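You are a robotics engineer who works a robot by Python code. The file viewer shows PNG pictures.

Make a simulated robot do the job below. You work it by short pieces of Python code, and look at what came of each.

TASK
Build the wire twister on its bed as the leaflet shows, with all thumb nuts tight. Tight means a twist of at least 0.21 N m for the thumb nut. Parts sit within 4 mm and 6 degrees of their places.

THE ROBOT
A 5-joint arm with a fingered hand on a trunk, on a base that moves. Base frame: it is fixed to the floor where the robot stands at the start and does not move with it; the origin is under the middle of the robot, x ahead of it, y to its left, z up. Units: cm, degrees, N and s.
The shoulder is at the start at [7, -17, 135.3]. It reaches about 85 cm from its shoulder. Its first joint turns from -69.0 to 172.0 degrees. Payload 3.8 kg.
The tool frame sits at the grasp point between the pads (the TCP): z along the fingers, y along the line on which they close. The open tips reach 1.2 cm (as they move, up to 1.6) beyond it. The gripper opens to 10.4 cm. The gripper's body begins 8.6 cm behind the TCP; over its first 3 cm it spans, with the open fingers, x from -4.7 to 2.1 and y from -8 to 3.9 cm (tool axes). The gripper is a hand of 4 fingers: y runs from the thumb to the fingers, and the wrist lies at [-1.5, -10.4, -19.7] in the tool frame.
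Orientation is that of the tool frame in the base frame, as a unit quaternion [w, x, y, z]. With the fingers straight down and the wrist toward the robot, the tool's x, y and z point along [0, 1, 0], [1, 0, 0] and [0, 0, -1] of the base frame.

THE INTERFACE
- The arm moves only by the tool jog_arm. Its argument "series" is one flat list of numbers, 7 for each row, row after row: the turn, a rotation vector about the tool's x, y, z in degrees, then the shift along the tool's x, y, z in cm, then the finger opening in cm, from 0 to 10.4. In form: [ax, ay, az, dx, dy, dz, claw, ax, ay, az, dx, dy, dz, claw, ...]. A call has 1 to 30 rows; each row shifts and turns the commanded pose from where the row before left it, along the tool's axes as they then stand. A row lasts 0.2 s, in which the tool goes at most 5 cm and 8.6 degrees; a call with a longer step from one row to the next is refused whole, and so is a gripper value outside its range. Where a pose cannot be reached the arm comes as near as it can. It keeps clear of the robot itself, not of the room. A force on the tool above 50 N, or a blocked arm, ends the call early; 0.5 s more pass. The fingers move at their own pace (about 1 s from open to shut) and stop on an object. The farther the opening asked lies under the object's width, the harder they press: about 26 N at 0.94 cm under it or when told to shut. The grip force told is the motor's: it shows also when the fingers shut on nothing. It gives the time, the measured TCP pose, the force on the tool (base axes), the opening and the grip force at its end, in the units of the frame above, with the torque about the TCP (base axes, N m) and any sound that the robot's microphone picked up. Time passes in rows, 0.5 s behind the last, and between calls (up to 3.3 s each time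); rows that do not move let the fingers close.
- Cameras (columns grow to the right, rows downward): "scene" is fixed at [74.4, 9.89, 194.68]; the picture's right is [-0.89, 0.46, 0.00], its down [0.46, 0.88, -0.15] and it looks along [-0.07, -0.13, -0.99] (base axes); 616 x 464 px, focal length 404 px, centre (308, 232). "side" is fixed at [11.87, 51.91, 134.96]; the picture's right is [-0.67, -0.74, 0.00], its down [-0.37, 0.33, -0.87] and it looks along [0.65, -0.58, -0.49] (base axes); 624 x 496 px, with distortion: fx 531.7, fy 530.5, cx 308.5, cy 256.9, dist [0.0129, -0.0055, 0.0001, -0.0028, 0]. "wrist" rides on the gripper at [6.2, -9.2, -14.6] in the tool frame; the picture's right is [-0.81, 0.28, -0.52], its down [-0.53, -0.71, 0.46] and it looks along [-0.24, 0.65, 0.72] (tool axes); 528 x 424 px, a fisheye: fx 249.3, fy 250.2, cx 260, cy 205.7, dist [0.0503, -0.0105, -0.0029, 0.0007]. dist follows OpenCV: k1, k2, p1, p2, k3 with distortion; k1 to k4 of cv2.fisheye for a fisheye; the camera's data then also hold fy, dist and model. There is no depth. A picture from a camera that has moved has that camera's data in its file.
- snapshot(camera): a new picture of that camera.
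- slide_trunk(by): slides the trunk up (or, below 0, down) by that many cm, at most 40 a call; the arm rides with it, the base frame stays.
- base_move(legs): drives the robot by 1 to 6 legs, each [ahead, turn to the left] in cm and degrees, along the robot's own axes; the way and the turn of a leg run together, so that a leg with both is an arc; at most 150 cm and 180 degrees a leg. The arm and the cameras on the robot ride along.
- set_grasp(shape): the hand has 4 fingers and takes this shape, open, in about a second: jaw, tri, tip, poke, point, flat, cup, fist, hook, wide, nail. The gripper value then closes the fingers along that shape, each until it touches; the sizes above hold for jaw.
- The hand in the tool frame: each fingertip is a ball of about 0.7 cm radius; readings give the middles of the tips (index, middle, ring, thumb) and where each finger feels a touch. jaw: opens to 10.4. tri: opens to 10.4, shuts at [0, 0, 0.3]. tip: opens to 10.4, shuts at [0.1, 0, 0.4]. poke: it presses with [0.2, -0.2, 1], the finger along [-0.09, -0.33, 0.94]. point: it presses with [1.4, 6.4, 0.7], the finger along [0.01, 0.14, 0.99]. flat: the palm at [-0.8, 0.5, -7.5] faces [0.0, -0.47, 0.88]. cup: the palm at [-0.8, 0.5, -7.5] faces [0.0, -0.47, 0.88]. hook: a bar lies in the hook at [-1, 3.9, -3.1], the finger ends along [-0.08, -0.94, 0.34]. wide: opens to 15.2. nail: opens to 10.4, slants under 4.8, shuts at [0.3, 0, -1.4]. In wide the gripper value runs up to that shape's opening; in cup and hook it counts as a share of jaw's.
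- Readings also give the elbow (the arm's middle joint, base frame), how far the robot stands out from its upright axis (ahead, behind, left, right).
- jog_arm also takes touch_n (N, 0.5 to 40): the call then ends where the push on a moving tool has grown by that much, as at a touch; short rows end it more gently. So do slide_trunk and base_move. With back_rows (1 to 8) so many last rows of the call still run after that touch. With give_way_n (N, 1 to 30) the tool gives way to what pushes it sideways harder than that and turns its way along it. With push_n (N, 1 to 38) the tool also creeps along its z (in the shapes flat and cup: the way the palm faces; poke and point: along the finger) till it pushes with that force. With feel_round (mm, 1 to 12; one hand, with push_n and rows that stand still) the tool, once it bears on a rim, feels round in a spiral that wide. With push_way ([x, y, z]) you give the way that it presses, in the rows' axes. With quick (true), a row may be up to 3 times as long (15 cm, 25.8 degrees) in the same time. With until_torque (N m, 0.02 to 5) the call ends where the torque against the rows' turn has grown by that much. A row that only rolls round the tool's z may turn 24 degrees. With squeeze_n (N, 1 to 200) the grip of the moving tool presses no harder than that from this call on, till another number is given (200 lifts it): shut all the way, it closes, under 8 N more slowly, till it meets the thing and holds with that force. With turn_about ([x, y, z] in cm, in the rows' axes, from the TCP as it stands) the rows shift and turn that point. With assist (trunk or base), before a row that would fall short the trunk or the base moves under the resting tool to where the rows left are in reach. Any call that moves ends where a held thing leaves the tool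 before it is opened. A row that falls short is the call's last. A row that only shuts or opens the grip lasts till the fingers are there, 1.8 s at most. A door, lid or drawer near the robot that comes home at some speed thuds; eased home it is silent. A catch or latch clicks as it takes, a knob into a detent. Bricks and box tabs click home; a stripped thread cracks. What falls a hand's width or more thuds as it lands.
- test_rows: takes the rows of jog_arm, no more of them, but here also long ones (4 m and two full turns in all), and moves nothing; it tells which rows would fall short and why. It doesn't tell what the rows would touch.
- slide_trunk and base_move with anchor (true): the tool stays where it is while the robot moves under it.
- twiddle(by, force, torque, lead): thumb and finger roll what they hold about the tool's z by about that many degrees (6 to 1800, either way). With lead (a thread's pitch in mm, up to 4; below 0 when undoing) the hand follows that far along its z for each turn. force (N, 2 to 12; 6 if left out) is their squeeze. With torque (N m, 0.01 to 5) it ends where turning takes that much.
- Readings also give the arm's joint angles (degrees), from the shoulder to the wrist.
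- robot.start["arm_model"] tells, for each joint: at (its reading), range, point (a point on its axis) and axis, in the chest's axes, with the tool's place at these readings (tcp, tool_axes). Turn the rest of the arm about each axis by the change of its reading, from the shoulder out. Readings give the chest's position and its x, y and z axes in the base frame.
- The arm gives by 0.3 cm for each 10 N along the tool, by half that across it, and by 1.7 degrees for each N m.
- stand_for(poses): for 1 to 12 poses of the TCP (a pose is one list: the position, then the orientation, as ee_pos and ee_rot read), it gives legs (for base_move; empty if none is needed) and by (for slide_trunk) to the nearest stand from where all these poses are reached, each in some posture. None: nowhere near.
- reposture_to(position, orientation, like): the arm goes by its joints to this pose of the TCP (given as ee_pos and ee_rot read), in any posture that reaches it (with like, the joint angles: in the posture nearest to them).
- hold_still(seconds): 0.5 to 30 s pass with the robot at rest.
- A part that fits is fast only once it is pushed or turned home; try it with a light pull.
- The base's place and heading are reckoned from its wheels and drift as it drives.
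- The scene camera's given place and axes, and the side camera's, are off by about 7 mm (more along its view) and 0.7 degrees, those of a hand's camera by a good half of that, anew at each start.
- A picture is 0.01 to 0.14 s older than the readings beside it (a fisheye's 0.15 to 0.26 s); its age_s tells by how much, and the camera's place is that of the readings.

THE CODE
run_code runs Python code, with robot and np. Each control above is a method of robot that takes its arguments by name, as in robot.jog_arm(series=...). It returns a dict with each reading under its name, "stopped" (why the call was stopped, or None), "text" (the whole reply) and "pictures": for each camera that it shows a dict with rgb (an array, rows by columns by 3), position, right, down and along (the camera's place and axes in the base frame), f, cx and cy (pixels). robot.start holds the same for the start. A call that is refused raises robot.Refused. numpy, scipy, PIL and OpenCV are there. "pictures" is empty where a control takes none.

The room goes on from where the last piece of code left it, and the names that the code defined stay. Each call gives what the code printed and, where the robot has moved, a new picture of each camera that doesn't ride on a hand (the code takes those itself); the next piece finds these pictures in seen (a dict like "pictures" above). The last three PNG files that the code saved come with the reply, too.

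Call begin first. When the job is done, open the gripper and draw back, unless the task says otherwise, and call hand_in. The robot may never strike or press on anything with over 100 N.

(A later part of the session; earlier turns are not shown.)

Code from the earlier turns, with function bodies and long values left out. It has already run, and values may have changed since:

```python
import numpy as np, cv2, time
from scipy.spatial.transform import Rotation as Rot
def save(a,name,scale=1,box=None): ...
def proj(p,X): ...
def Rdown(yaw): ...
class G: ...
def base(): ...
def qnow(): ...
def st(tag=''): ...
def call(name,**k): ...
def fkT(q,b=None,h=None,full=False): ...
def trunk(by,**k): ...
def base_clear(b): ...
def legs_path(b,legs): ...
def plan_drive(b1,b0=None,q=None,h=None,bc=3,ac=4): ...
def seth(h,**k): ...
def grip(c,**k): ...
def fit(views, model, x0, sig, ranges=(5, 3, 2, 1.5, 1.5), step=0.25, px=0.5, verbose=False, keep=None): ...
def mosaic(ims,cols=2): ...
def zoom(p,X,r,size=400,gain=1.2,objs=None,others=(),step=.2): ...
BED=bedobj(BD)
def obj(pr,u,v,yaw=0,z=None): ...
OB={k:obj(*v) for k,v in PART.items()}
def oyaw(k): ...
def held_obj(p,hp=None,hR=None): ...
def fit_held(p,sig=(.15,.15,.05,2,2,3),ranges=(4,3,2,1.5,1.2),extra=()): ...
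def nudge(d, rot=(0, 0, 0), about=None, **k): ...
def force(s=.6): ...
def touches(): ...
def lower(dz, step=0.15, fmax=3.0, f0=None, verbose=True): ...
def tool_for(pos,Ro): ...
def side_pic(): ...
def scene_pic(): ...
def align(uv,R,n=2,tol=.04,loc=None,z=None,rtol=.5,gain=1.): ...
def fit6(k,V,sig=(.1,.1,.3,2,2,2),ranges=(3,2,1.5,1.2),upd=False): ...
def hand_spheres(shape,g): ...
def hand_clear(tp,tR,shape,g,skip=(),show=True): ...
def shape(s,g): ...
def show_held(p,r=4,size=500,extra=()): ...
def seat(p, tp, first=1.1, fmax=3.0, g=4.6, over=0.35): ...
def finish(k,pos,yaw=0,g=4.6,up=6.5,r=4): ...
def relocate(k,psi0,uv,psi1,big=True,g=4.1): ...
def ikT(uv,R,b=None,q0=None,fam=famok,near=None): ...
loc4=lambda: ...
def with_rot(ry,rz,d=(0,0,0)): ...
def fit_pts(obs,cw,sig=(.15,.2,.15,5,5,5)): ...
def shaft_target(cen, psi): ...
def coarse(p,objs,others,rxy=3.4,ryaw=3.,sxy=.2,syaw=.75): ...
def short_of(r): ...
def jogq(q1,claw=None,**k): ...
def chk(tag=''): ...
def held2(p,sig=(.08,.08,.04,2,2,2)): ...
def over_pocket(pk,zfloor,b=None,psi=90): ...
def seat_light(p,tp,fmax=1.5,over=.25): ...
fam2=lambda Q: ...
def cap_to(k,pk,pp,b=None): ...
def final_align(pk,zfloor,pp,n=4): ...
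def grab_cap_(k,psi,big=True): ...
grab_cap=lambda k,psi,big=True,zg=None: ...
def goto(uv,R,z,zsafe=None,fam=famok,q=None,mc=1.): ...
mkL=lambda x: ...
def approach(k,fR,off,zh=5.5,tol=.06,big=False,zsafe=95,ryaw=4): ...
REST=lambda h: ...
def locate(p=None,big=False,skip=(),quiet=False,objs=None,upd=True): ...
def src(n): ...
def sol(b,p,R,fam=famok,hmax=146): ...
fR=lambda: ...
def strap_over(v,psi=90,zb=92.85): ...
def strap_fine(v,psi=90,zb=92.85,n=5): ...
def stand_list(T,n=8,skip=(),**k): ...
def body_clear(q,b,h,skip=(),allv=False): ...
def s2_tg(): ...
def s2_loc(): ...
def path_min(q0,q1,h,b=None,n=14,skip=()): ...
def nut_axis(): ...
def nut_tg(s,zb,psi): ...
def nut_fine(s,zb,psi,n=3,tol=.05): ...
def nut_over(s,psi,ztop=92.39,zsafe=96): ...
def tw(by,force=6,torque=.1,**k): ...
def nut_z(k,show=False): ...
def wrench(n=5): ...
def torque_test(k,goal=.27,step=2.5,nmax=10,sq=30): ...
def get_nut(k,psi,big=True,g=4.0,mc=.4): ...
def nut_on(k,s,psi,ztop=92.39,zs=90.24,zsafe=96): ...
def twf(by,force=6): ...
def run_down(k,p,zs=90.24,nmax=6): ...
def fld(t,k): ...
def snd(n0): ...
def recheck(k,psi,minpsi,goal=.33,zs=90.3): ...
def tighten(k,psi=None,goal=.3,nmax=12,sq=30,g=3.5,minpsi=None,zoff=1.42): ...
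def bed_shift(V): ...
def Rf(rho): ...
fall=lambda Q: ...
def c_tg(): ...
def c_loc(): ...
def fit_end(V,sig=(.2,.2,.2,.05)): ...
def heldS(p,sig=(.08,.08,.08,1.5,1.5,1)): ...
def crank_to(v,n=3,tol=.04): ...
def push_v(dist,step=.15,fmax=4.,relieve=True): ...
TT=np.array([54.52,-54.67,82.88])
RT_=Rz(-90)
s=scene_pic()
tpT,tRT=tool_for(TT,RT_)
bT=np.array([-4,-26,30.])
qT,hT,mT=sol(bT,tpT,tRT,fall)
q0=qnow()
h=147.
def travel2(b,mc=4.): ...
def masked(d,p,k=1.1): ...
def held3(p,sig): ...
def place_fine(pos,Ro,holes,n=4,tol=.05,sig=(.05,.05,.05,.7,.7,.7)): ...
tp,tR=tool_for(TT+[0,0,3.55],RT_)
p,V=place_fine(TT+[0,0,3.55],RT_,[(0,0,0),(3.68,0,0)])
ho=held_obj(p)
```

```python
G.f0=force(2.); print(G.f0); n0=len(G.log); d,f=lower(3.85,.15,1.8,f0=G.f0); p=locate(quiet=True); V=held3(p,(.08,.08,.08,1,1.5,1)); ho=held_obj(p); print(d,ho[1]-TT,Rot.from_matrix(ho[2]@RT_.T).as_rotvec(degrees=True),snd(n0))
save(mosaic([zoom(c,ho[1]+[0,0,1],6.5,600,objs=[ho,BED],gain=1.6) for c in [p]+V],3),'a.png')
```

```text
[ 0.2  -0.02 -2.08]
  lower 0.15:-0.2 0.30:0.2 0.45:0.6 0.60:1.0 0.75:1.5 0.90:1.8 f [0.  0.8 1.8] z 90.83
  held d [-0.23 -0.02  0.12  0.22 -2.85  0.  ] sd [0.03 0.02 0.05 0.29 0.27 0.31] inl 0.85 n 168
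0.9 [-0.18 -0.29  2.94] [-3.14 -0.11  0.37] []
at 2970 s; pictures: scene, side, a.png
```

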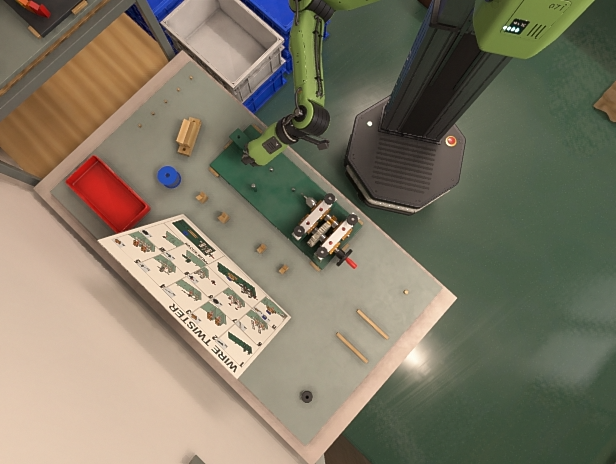

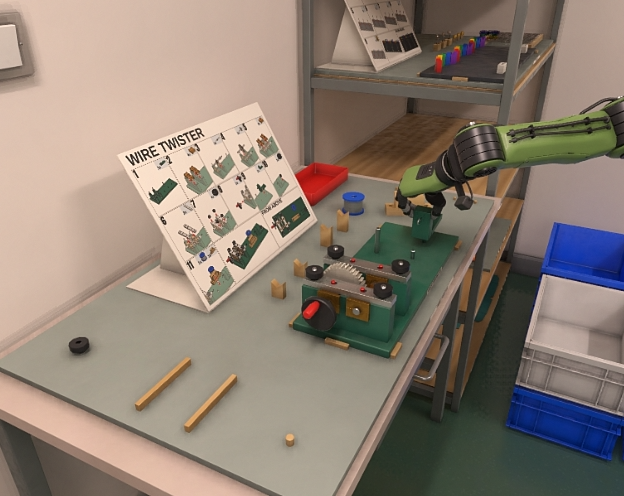

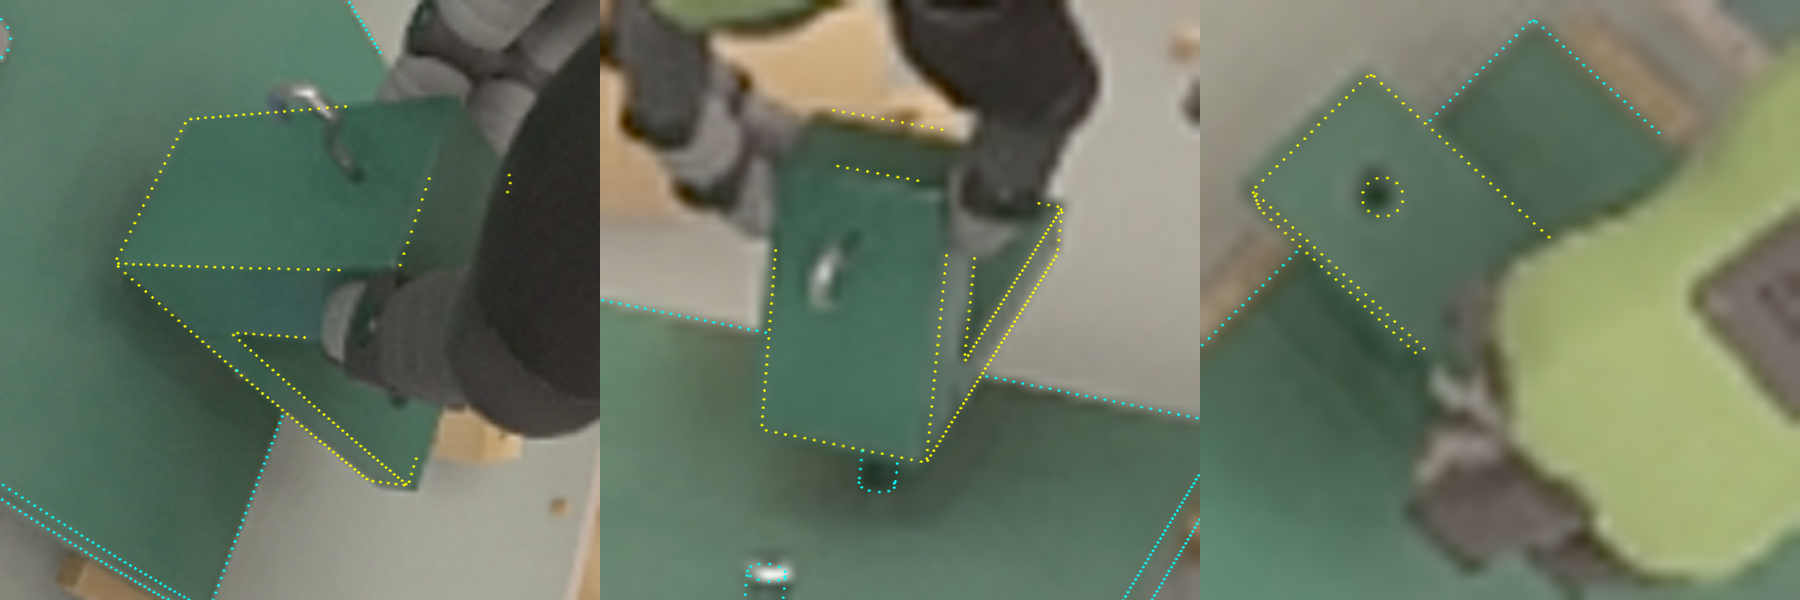

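```python
trunk(1.); trunk(3.5); pa=locate(); Va=held3(pa,(.1,.1,.1,1,2,1)); Va=held3(pa,(.1,.1,.1,1,2,1)); ho=held_obj(pa); print(ho[1]-TT,Rot.from_matrix(ho[2]@RT_.T).as_rotvec(degrees=True))
def fit_pin(c0,ztop,V,r=.35,sig=(.15,.15,.1,.03)):
    mk=lambda x:([('c',(0,0,0),(0,0,ztop-82.88+x[2]),r+x[3])],np.array([c0[0]+x[0],c0[1]+x[1],82.88]),np.eye(3))
    x,sd,inl,n=fit(V,lambda x:[(c,[mk(x)],[held_obj(c)] if ('tool' in c and G.held) else []) for c in V],np.zeros(4),sig,ranges=(2,1.5,1.2),step=.1); print('  pin',c0,x,'sd',sd,'inl %.2f n %d'%(inl,n)); return mk(x)
for V_ in ([pa],[s],[Va[0]],[pa,s,Va[0]]):
    o_t1=fit_pin((54.52,-54.67),84.58,V_); o_t2=fit_pin((54.52,-58.35),85.99,V_)
save(mosaic([zoom(c,np.array([54.5,-56.5,84.5]),4,600,objs=[o_t1,o_t2],gain=1.6,step=.12) for c in (pa,Va[0],s)]+[zoom(c,ho[1]+[0,0,1],6.5,600,objs=[ho],gain=1.6) for c in [pa]+Va],3),'a.png')
```

```text
loc d [ 0.01 -0.13  0.17  0.12 -0.15 -0.15] sd [0.02 0.02 0.05] inl 0.74 n 281
  held d [ 0.36 -0.01  0.07 -0.77  1.24  0.16] sd [0.03 0.02 0.05 0.33 0.45 0.36] inl 0.86 n 149
  held d [ 0.23 -0.03  0.04  1.01  3.57 -0.89] sd [0.02 0.02 0.04 0.29 0.24 0.29] inl 0.94 n 204
[-0.1   0.09  6.73] [1.64 0.5  0.6 ]
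  pin (54.52, -54.67) [-0.01 -0.06  0.01  0.02] sd [0.04 0.05 0.07 0.02] inl 0.94 n 18
  pin (54.52, -58.35) [ 0.   -0.14  0.    0.02] sd [0.04 0.07 0.07 0.02] inl 0.96 n 23
  pin (54.52, -54.67) [-0.07  0.03 -0.   -0.  ] sd [0.1  0.1  0.1  0.03] inl 0.72 n 5
  pin (54.52, -58.35) [-0.11  0.06 -0.01 -0.  ] sd [0.09 0.11 0.1  0.03] inl 0.76 n 7
  pin (54.52, -54.67) [ 0.02 -0.01 -0.   -0.  ] sd [0.07 0.12 0.08 0.03] inl 0.88 n 10
  pin (54.52, -58.35) [-0.05 -0.03  0.    0.01] sd [0.05 0.13 0.09 0.03] inl 0.87 n 13
  pin (54.52, -54.67) [-0.01 -0.05  0.01  0.01] sd [0.03 0.05 0.06 0.02] inl 0.90 n 35
  pin (54.52, -58.35) [-0.03 -0.06  0.02  0.02] sd [0.03 0.07 0.07 0.02] inl 0.83 n 42
at 2973 s; pictures: scene, side, a.png
```

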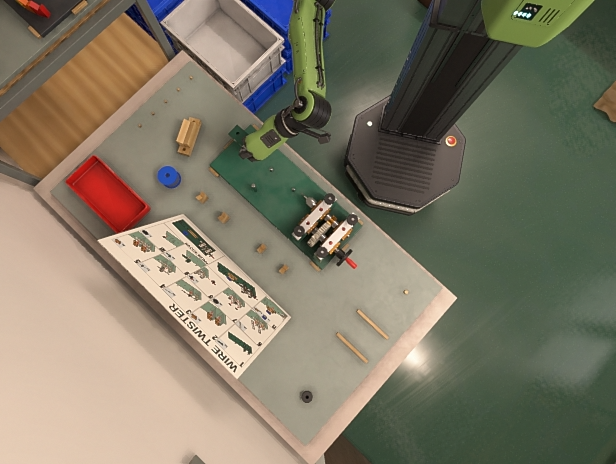

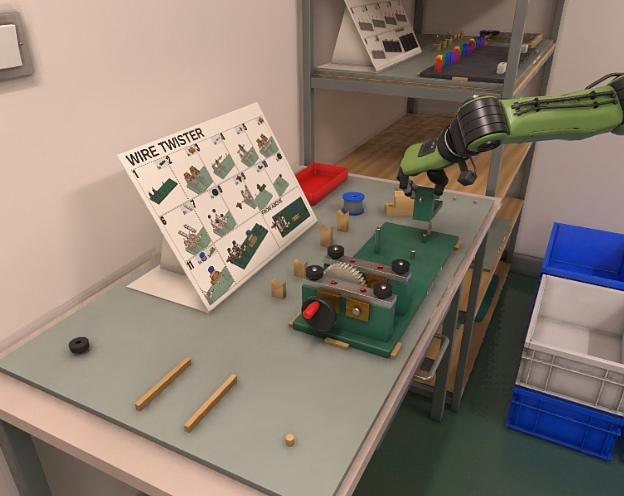

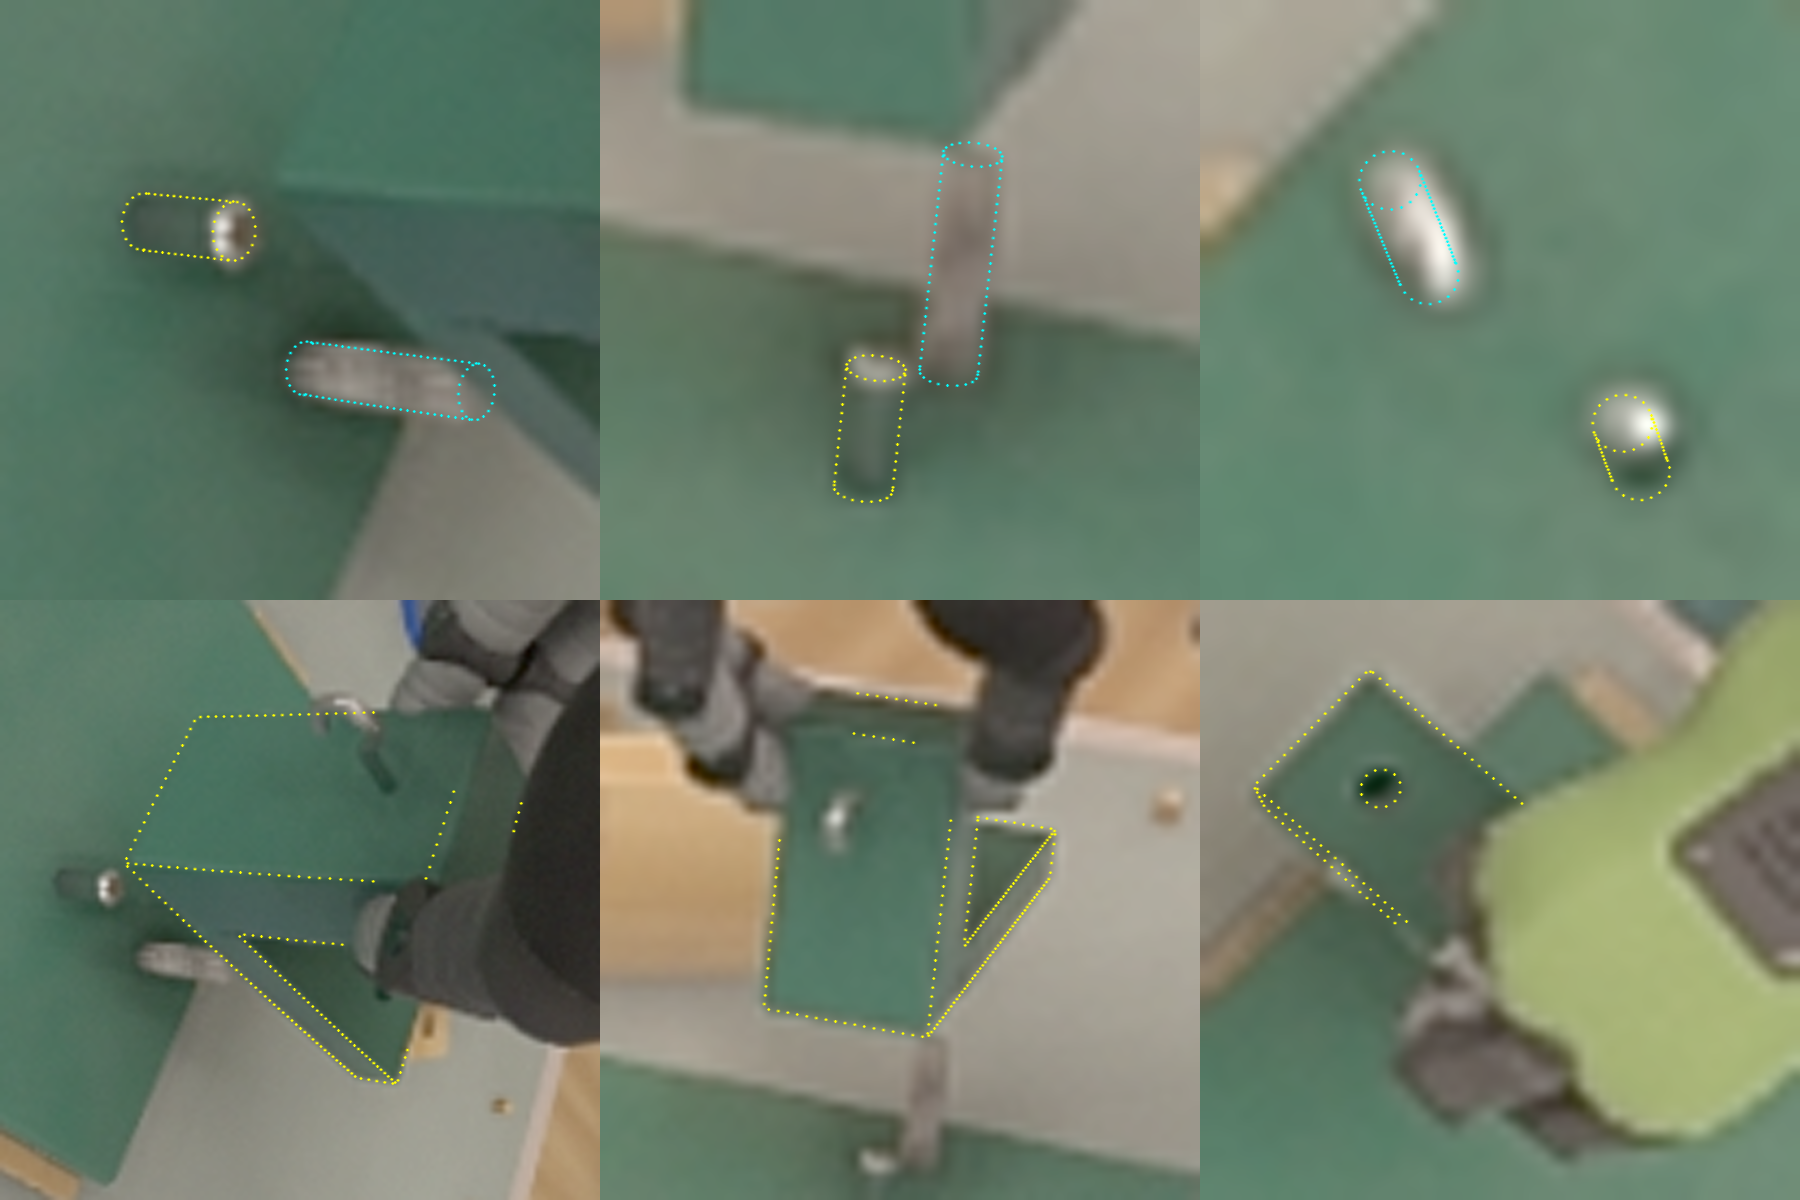

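```python
TT=np.array([54.5,-54.72,82.88]); tp,tR=tool_for(TT+[0,0,3.55],RT_); p=align(tp,tR,2,tol=.08); trunk(tp[2]-p['tool'][0][2],touch_n=3); chk()
p,V=place_fine(TT+[0,0,3.55],RT_,[(0,0,0),(3.68,0,0)],tol=.04); G.f0=force(2.); print(G.f0)
def lower_l(dz,step,fmax):
    done=0; log=[]
    while done<dz-1e-6:
        s_=min(step,dz-done); trunk(-s_); done+=s_; f=force(1.)-G.f0; log.append('%.2f:%.1f'%(done,f[2]))
        if f[2]>fmax or np.hypot(f[0],f[1])>4: break
    print('  lower',' '.join(log),f.round(1)); return done,f
d,f=lower_l(1.2,.15,.9); p=locate(quiet=True); V=held3(p,(.08,.08,.08,1,1.5,1)); ho=held_obj(p); print(d,ho[1]-TT,Rot.from_matrix(ho[2]@RT_.T).as_rotvec(degrees=True))
save(mosaic([zoom(c,ho[1]+[0,-2,1],5,600,objs=[ho,BED],gain=1.6) for c in [p]+V],3),'a.png')
```

```text
align (0.05 0.03) (-0.04 -0.03) rot [-0.32 -0.17  0.34] z 95.35 inl 0.73
  held d [ 0.06  0.01 -0.02  0.39  0.83  0.94] sd [0.02 0.02 0.04 0.28 0.22 0.29] inl 0.87 n 178
  holes off [[-0.03, 0.13, -0.03], [-0.12, 0.13, -0.1]] rot [ 1.2 -0.1 -1.3]
  align (-0.11 0.01) (-0.09 0.00) (-0.08 -0.03) (0.02 -0.01) rot [-0.01  0.08 -0.01] z 91.98 inl 0.81
  held d [-0.04  0.01 -0.07  0.71 -0.01  3.18] sd [0.02 0.02 0.04 0.24 0.21 0.31] inl 0.81 n 172
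  holes off [[0.0, 0.02, 0.02], [-0.19, 0.02, 0.02]] rot [ 0.1 -1.4 -3. ]
  align (-0.03 -0.01) (0.05 -0.03) (0.08 0.03) (0.08 0.02) (-0.02 0.01) rot [ 0.09 -0.41  0.18] z 91.92 inl 0.91
  held d [-0.16 -0.02 -0.06 -1.45 -0.68 -2.23] sd [0.02 0.02 0.04 0.29 0.28 0.31] inl 0.94 n 195
  holes off [[-0.03, -0.11, 0.14], [0.13, -0.1, 0.18]] rot [-0.8  0.5  2.5]
  align (0.13 0.03) (0.05 -0.01) (0.04 -0.02) (0.04 0.02) (-0.06 -0.04) rot [-0.04  0.06  0.38] z 91.84 inl 0.66
  held d [-0.03 -0.    0.02  0.36  0.08 -0.61] sd [0.02 0.02 0.04 0.26 0.21 0.27] inl 0.91 n 187
  holes off [[-0.01, 0.08, 0.04], [-0.03, 0.08, 0.04]] rot [ 0.1  0.8 -0.3]
[-0.04  0.03 -2.27]
  lower 0.15:0.1 0.30:0.0 0.45:0.1 0.60:-0.3 0.75:0.0 0.90:-0.1 1.05:-0.2 1.20:-0.3 [ 0.1 -0.8 -0.3]
  held d [ 0.22 -0.13 -0.04  0.52 -0.06  1.06] sd [0.03 0.02 0.05 0.32 0.44 0.35] inl 0.76 n 127
1.2 [-0.04  0.12  2.11] [-0.04  0.7  -1.38]
at 3015 s; pictures: scene, side, a.png
```

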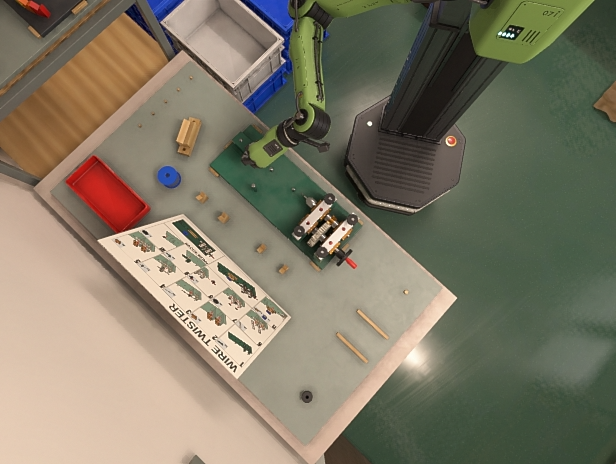

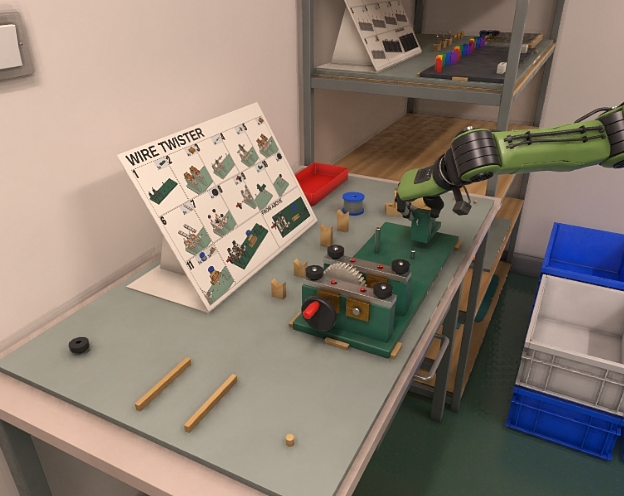

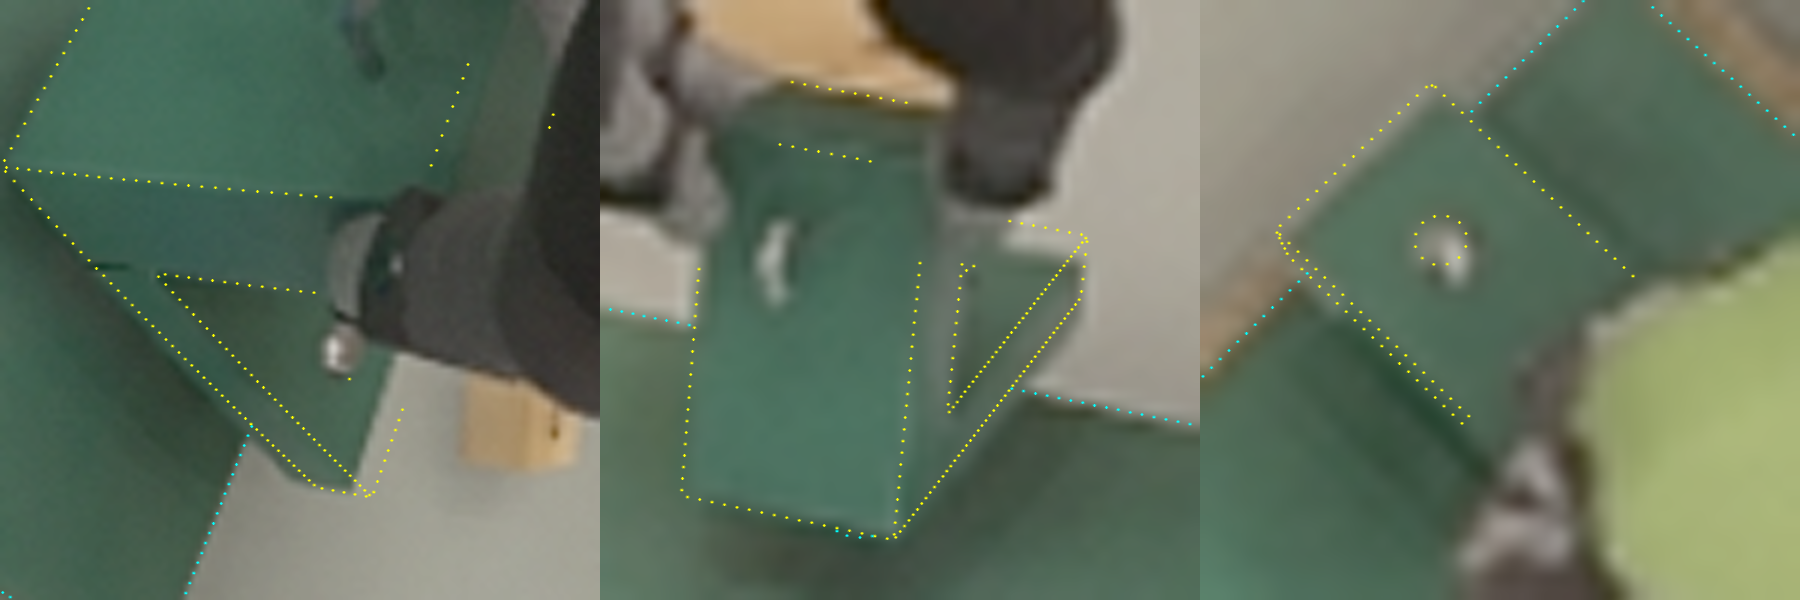

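```python
def held3w(p,sig):
    V=[masked(side_pic(),p),masked(scene_pic(),p)]; fit_held(p,sig,ranges=(5,4,3,2,1.5,1.2),extra=V); return V
p=locate(); V=held3w(p,(.2,.15,.15,1.5,4,2)); V=held3(p,(.1,.1,.1,1,2,1)); ho=held_obj(p); print(ho[1]-TT,(ho[1]+ho[2]@[3.7,0,0])-TT,Rot.from_matrix(ho[2]@RT_.T).as_rotvec(degrees=True),touches(),G.r['fingertips'],force(1.)-G.f0)
save(mosaic([zoom(c,ho[1]+[0,-1,1],6,600,objs=[ho,BED],gain=1.6) for c in [p]+V],3),'a.png')
```

```text
loc d [ 0.03 -0.04  0.06  0.17  0.32  0.02] sd [0.01 0.02 0.04] inl 0.82 n 323
  held d [ 0.21 -0.1  -0.09  1.27  3.49 -1.23] sd [0.02 0.02 0.06 0.28 0.22 0.33] inl 0.90 n 177
  held d [ 0.01 -0.01 -0.02  0.07  0.05 -0.12] sd [0.02 0.02 0.05 0.26 0.21 0.31] inl 0.90 n 176
[-0.14  0.32  2.07] [-0.21 -3.37  1.84] [ 3.52  2.72 -1.06] {'touch': [[0.84, 1.72, 0.4], [-1.0, 1.74, 0.93], None, [-0.11, -1.9, 0.32]]} [[0.95, 1.83, 0.43], [-1.05, 1.97, 0.41], [-2.51, -0.37, -6.66], [-0.1, -2.15, 0.23]] [-0.15 -0.49 -0.08]
at 3017 s; pictures: scene, side, a.png
```

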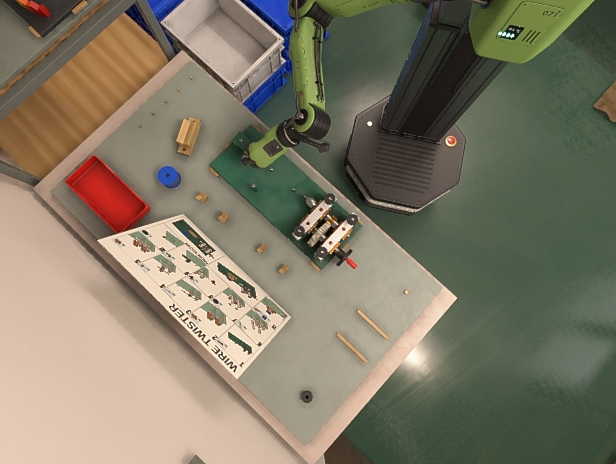

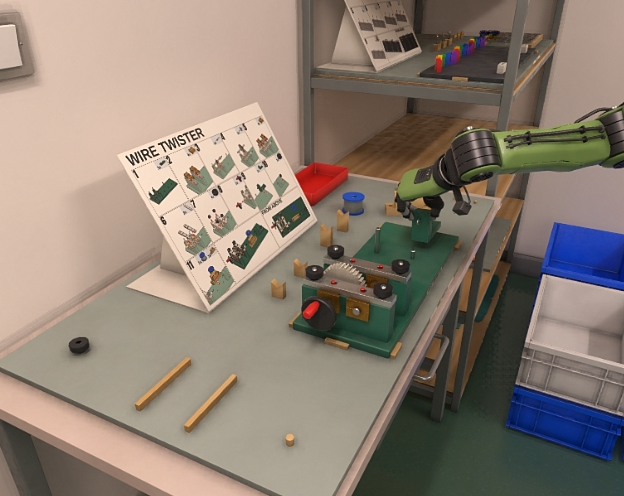

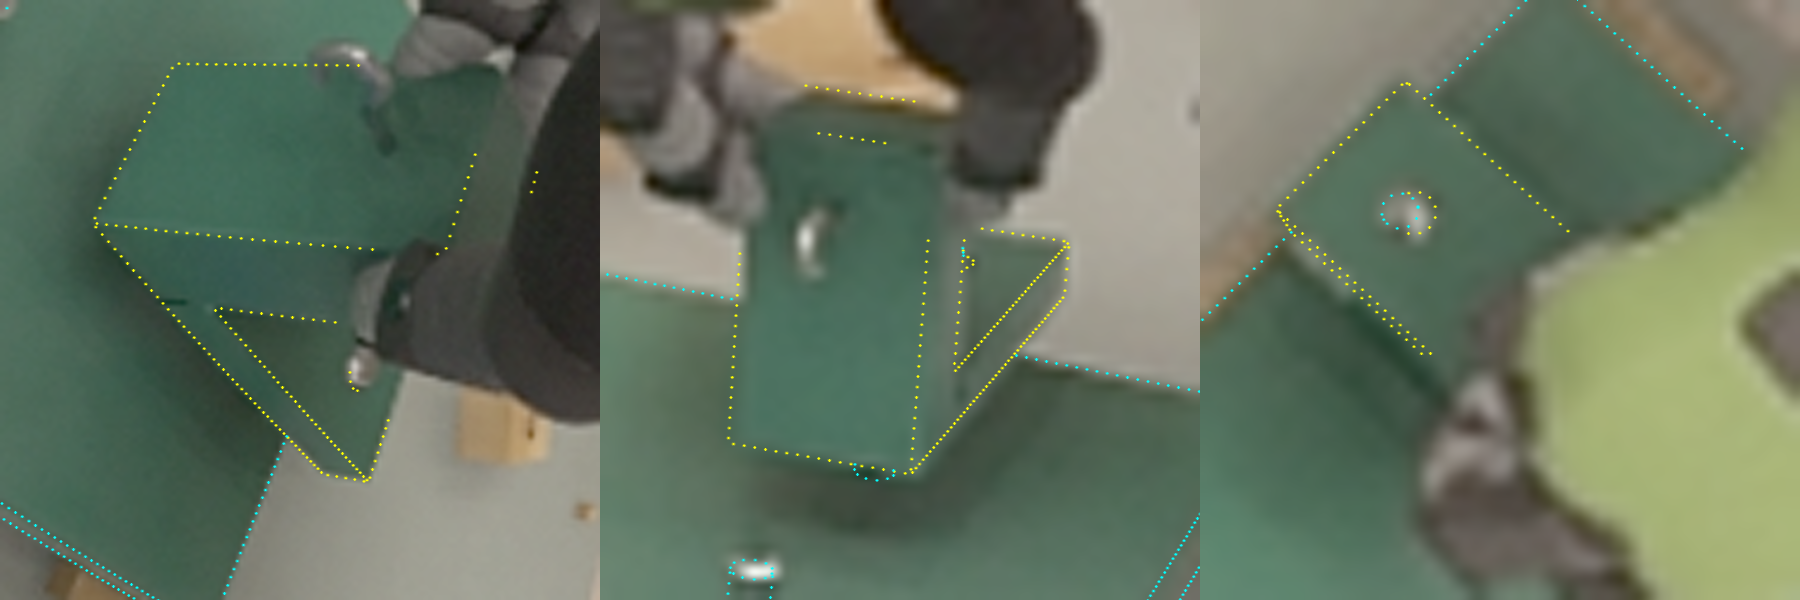

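```python
nudge([.12,-.17,0]); print(force(.6)-G.f0); n0=len(G.log); d,f=lower(2.4,.2,1.6,f0=G.f0); p=locate(quiet=True); V=held3w(p,(.2,.15,.15,2,4,2)); ho=held_obj(p); print(d,ho[1]-TT,Rot.from_matrix(ho[2]@RT_.T).as_rotvec(degrees=True),snd(n0),touches())
save(mosaic([zoom(c,ho[1]+[0,0,1],6.5,600,objs=[ho,BED],gain=1.6) for c in [p]+V],3),'a.png')
```

```text
[-0.16 -0.19  0.45]
  lower 0.60:0.2 0.80:0.1 1.00:-0.0 1.20:-0.5 1.40:1.3 1.60:1.4 1.80:2.8 f [-0.1  2.   2.8] z 88.81
  held d [-0.03 -0.09 -0.01 -0.22 -1.39 -0.29] sd [0.02 0.02 0.05 0.32 0.21 0.37] inl 0.92 n 152
1.7999999999999998 [-0.08  0.21  0.51] [ 2.14  2.68 -0.67] [] {'touch': [[0.8, 1.57, 0.46], [-0.64, 1.56, 1.01], None, [0.03, -2.01, 0.3]]}
at 3030 s; pictures: scene, side, a.png
```

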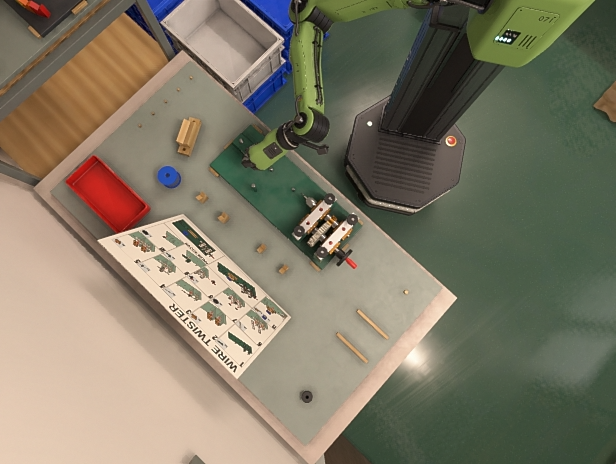

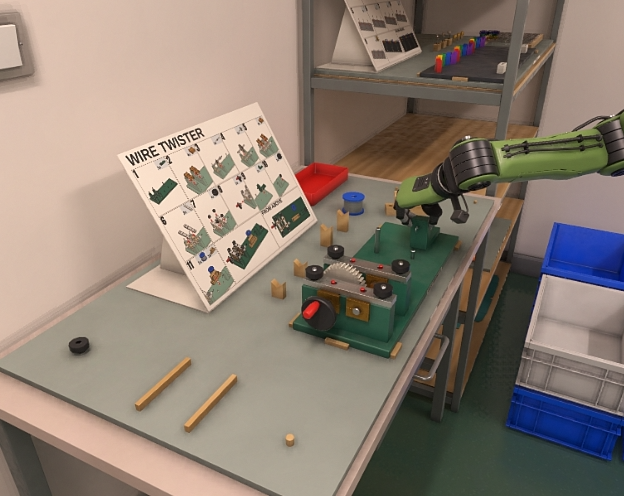

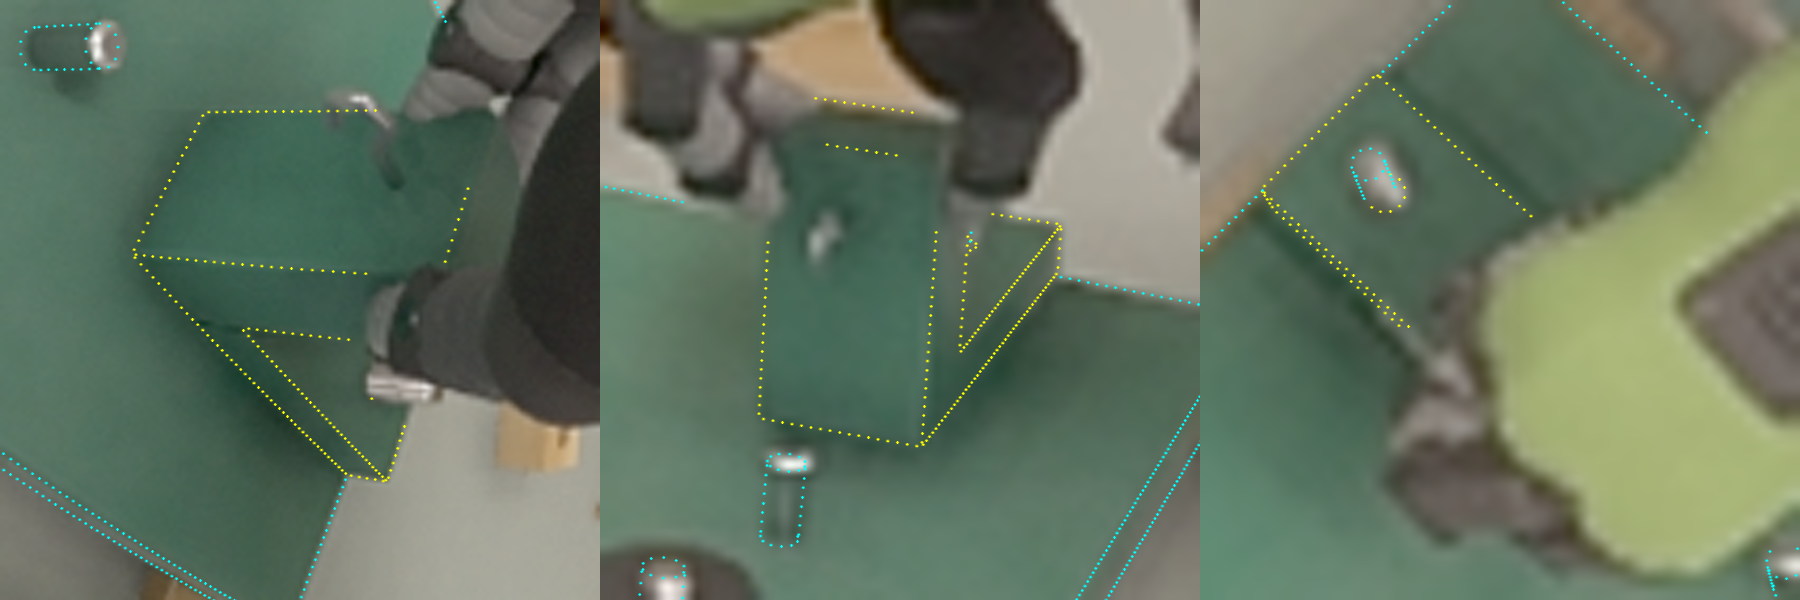

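```python
d,f=lower(.45,.15,4.5,f0=G.f0); p=locate(quiet=True); OB['T']=held_obj(p); call('jog_arm',series=[0,0,0,0,0,0,G.claw],squeeze_n=3); grip(4.8); G.held=None; G.f0=np.zeros(3); print(touches(),snd(n0)); trunk(1); trunk(7)
OB['T']=(OB['T'][0],TT.copy(),RT_); p=locate(skip=['T']); V=[p,side_pic(),scene_pic()]; fit6('T',V,(.15,.15,.2,2,2,2),upd=True); print(OB['T'][1],oyaw('T'))
save(mosaic([zoom(c,TT+[0,0,2],7,600,objs=[OB['T']],gain=1.6) for c in V]+[zoom(c,TT+[0,0,2],7,600,gain=1.6) for c in V],3),'a.png')
```

```text
lower 0.15:2.5 0.30:3.5 0.45:6.0 f [-0.5  4.2  6. ] z 88.71
{} []
  loc d [-0.01 -0.08  0.04  0.03  0.22  0.13] sd [0.01 0.02 0.04] inl 0.76 n 402
  fit6 T [ 0.03  0.    0.18  0.    0.44 -1.85] sd [0.02 0.03 0.04 0.15 0.24 0.18] inl 0.89 n 246
[ 54.53 -54.72  83.06] -91.8512082590799
at 3039 s; pictures: scene, side, a.png
```

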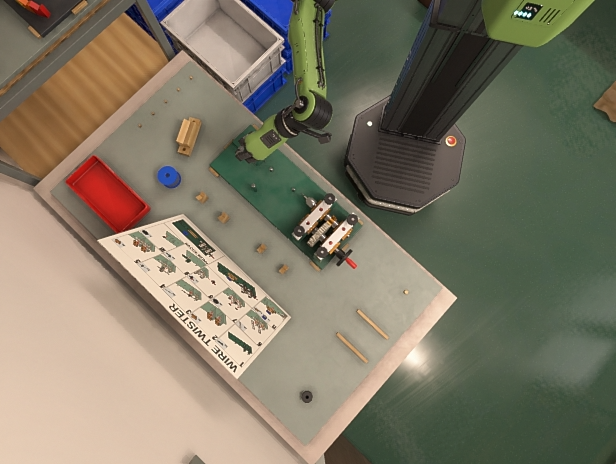

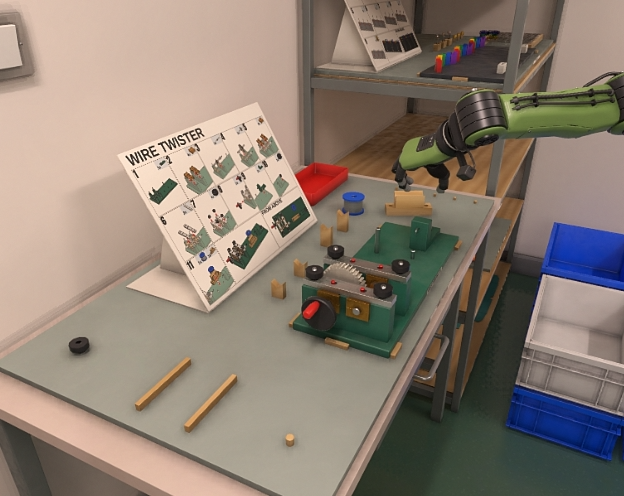

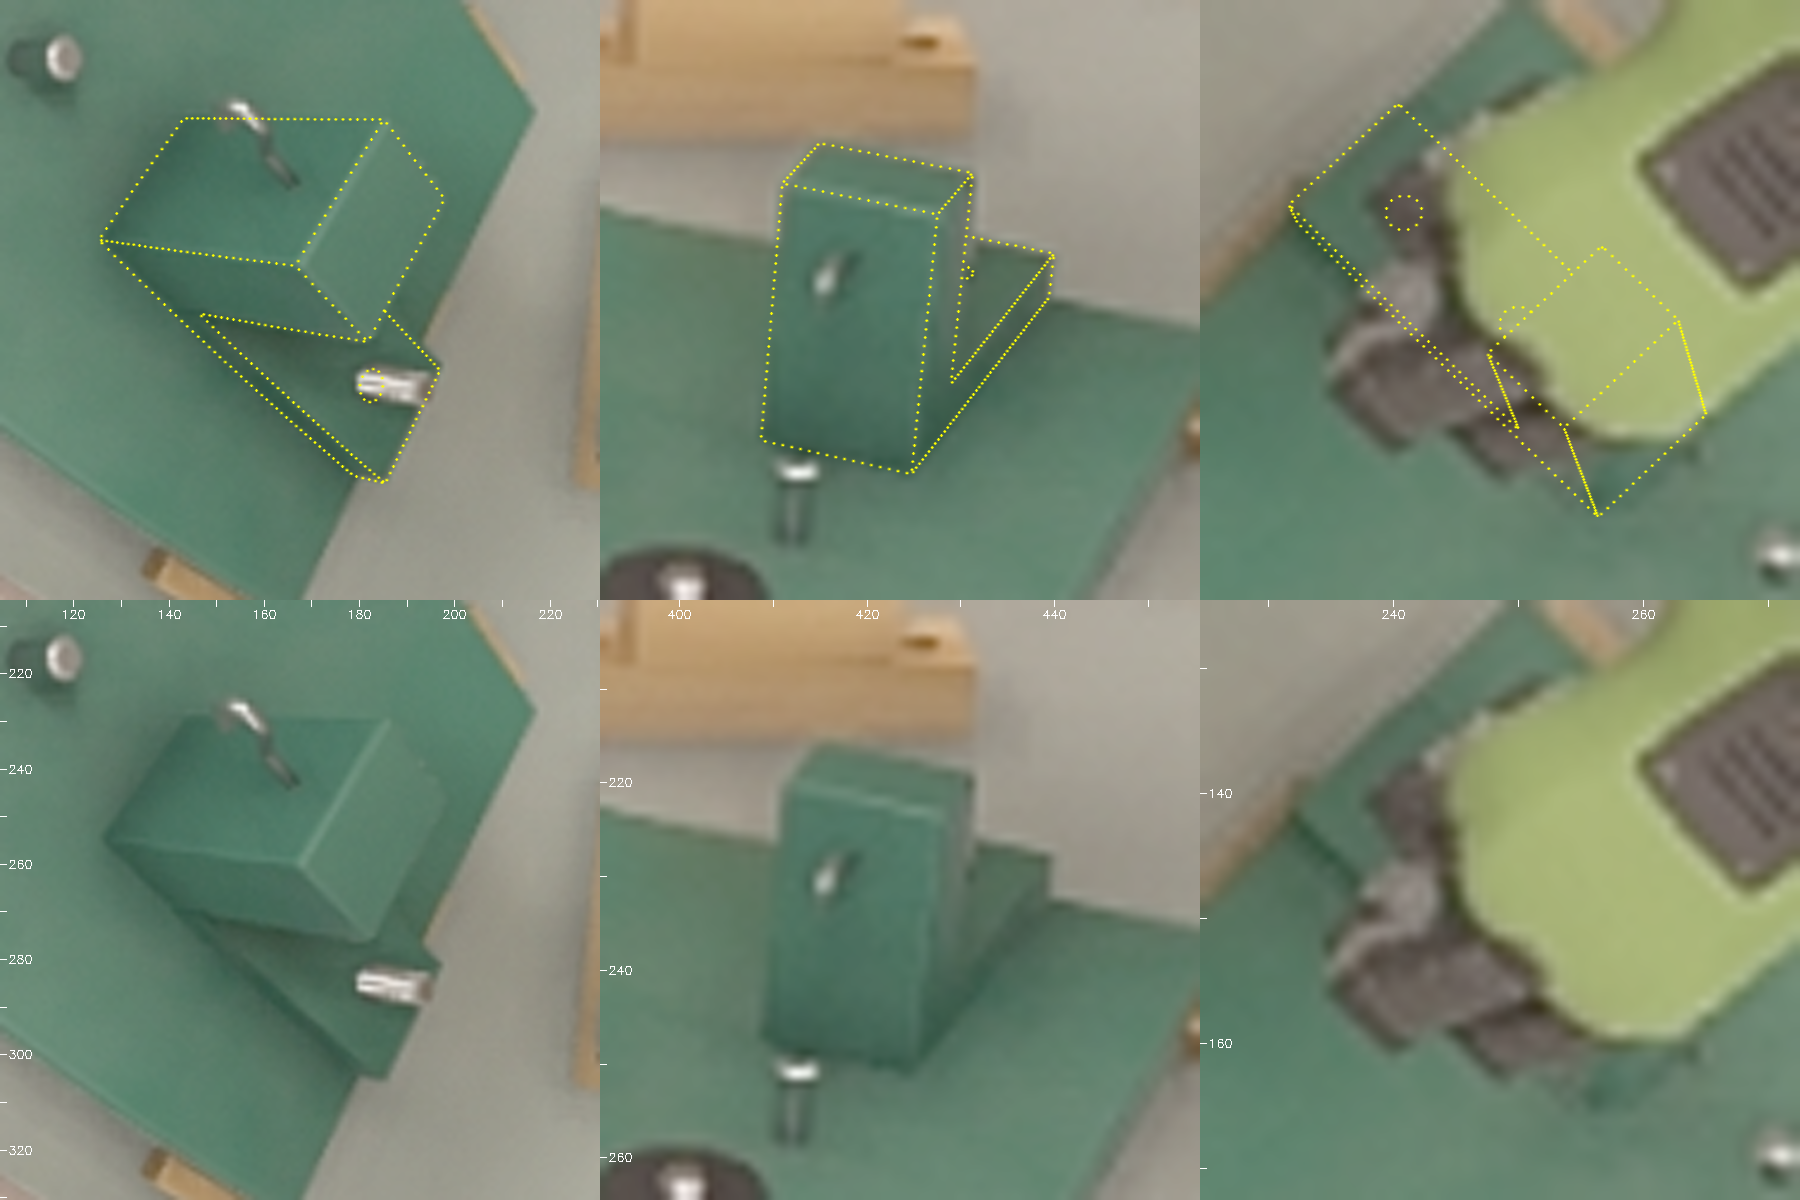

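```python
ST5=(54.46,-58.42); OB['T']=obj(OB['T'][0],54.53,-54.72,-91.85,83.03)
for psi in (-20,0,20,40,60): print(psi,end=''); hand_clear(np.array([*ST5,85.6]),Rdown(psi),'tip',3.7)
stand_list([(OB['N4'][1]+[0,0,1.4],Rdown(45))],3,skip=['table','N4'],hmax=132)
stand_list([(np.array([*ST5,85.6]),Rdown(a)) for a in (45,10)],4,skip=['table','T','bed'],hmax=133)
```

```text
-20  clear [('T', 0.56), ('bed', 1.46), ('GU', 9.95)]
0  clear [('T', 0.64), ('bed', 1.43), ('GU', 10.1)]
20  clear [('T', 0.52), ('bed', 1.41), ('GU', 10.68)]
40  clear [('T', 0.33), ('bed', 1.4), ('GU', 11.3)]
60  clear [('T', 0.31), ('bed', 0.94), ('GU', 11.47)]
[23. 39. 30.] base clear 8.3 [([-51, 106, 47, 52, 94], 110, 14, '4.2 leaf')]
[ 17. -18. 100.] base clear 7.7 [([-52, 67, 39, 19, 112], 131, 13, '4.2 leaf')]
[32. 48. 30.] base clear 11.4 [([-54, 91, 43, 56, 79], 117, 12, '4.2 leaf')]
[ -4. -24.  30.] base clear 27.9 [([-54, 90, 70, 29, 78], 128, 12, '11.7 GU'), ([-54, 86, 84, -6, 103], 131, 12, '10.7 GU')]
[ -4. -27.  10.] base clear 29.7 [([-44, 124, 88, 27, 98], 111, 22, '11.7 GU'), ([-53, 128, 99, -9, 128], 118, 12, '10.7 GU')]
[  2. -36.  30.] base clear 21.9 [([-54, 88, 98, 1, 76], 131, 11, '10.7 rack'), ([-54, 87, 111, -33, 104], 130, 11, '10.7 GU')]
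[ -4. -12.  30.] base clear 24.6 [([-54, 89, 43, 56, 77], 122, 11, '11.7 GU'), ([-53, 82, 60, 18, 98], 130, 12, '10.7 GU')]
at 3039 s; pictures: none, as the robot has not moved
```

```python
for psi in (0,15,30,55):
    print(psi); stand_list([(OB['N4'][1]+[0,0,1.4],Rdown(psi))],3,skip=['table','N4'],hmax=133,near=(8,5,45))
```

```text
0
[26. 42. 50.] base clear 8.5 [([-53, 70, 47, 14, 111], 131, 12, '7.0 wall')]
[32. 51. 40.] base clear 12.4 [([-52, 72, 45, 21, 104], 129, 13, '7.0 wall')]
[41. 48. 20.] base clear 8.5 [([-54, 86, 81, -3, 102], 129, 12, '7.0 wall')]
15
[23. 39. 50.] base clear 8.9 [([-53, 75, 43, 27, 103], 127, 13, '6.9 wall')]
[29. 48. 40.] base clear 12.0 [([-52, 77, 42, 33, 97], 125, 13, '6.9 wall')]
[17. 30. 60.] base clear 8.4 [([-55, 75, 39, 24, 112], 126, 11, '6.9 wall')]
30
[20. 36. 40.] base clear 8.6 [([-54, 94, 48, 36, 102], 118, 12, '6.7 leaf')]
[14. 24. 60.] base clear 8.0 [([-54, 82, 37, 35, 106], 121, 11, '6.7 leaf')]
[29. 45. 40.] base clear 9.8 [([-52, 79, 42, 42, 87], 124, 13, '6.7 leaf')]
55
[11. -3. 60.] base clear 8.0 [([-54, 109, 50, 37, 113], 110, 11, '2.6 leaf')]
[ 14. -15.  90.] base clear 8.6 [([-54, 78, 39, 31, 107], 124, 12, '2.6 leaf')]
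[23. 36. 40.] base clear 7.1 [([-53, 95, 40, 59, 83], 114, 12, '2.6 leaf')]
at 3039 s; pictures: none, as the robot has not moved
```

```python
pk=OB['N4'][1]+[0,0,1.4]
for b in [(11,3,60),(11,6,58),(12,0,65),(11,10,55)]:
    s_=sol(b,pk,Rdown(45)); print(b,base_clear(np.array(b,float)),s_,body_clear(s_[0],np.array(b,float),s_[1],['N4','table'],True))
seth(148.4); q1=np.array([-51,90,110,-20,85.]); print(path_min(qnow(),q1,148.4),fkT(q1)[0]); assert path_min(qnow(),q1,148.4)[0]>4; jogq(q1); chk(); shape('tip',4.0)
travel2((11,2,61)); p=locate(big=True); st()
```

```text
(11, 3, 60) 6.2082851477187715 (array([-55.99, 102.65,  51.8 ,  29.01, 114.89]), np.float64(115.37925738281251), np.float64(10.01051661411148)) [('leaf', 4.0), ('wall', 7.7), ('R1', 13.4), ('stand', 15.6)]
(11, 6, 58) 5.672344755684921 (array([-55.47, 102.57,  50.38,  31.64, 113.14]), np.float64(114.74131792968751), np.float64(10.530802865900043)) [('leaf', 4.0), ('wall', 7.7), ('R1', 13.4), ('stand', 15.6)]
(12, 0, 65) 5.585574828826175 (array([-56.26,  97.31,  53.76,  24.26, 113.68]), np.float64(118.83335894531251), np.float64(9.744553189880946)) [('leaf', 4.0), ('wall', 7.7), ('R1', 13.4), ('stand', 15.6)]
(11, 10, 55) 5.705671822580484 (array([-54.86, 103.32,  47.96,  35.87, 111.41]), np.float64(113.27452105468751), np.float64(11.143390872241554)) [('leaf', 4.0), ('wall', 7.7), ('R1', 13.4), ('stand', 15.6)]
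(16.0167960901741, 'T') [ 50.45 -44.02 105.26]
  legs [[0.0, 32.6], [31.2, 0.0], [0.0, -1.8]] (11.761384662541058, 'bed')
  drove to [11.4  1.7 60.6]
  loc d [-1.05  0.99 -0.05  0.02  0.09  0.9 ] sd [0.04 0.06 0.1 ] inl 0.99 n 231
 p [ 65.65  14.51 105.42] yaw 65.8 tilt [3.6 0.4] base [10.6  2.  61.5] h 148.4 q [-51  90 110 -20  85] F [-0.2 -0.1 -0.2] M [-0.01  0.    0.04] gap 4.1 grip 0.1 {'mean force': [-0.25, 0.2, 0.13]}
at 3056 s; pictures: scene, side
```

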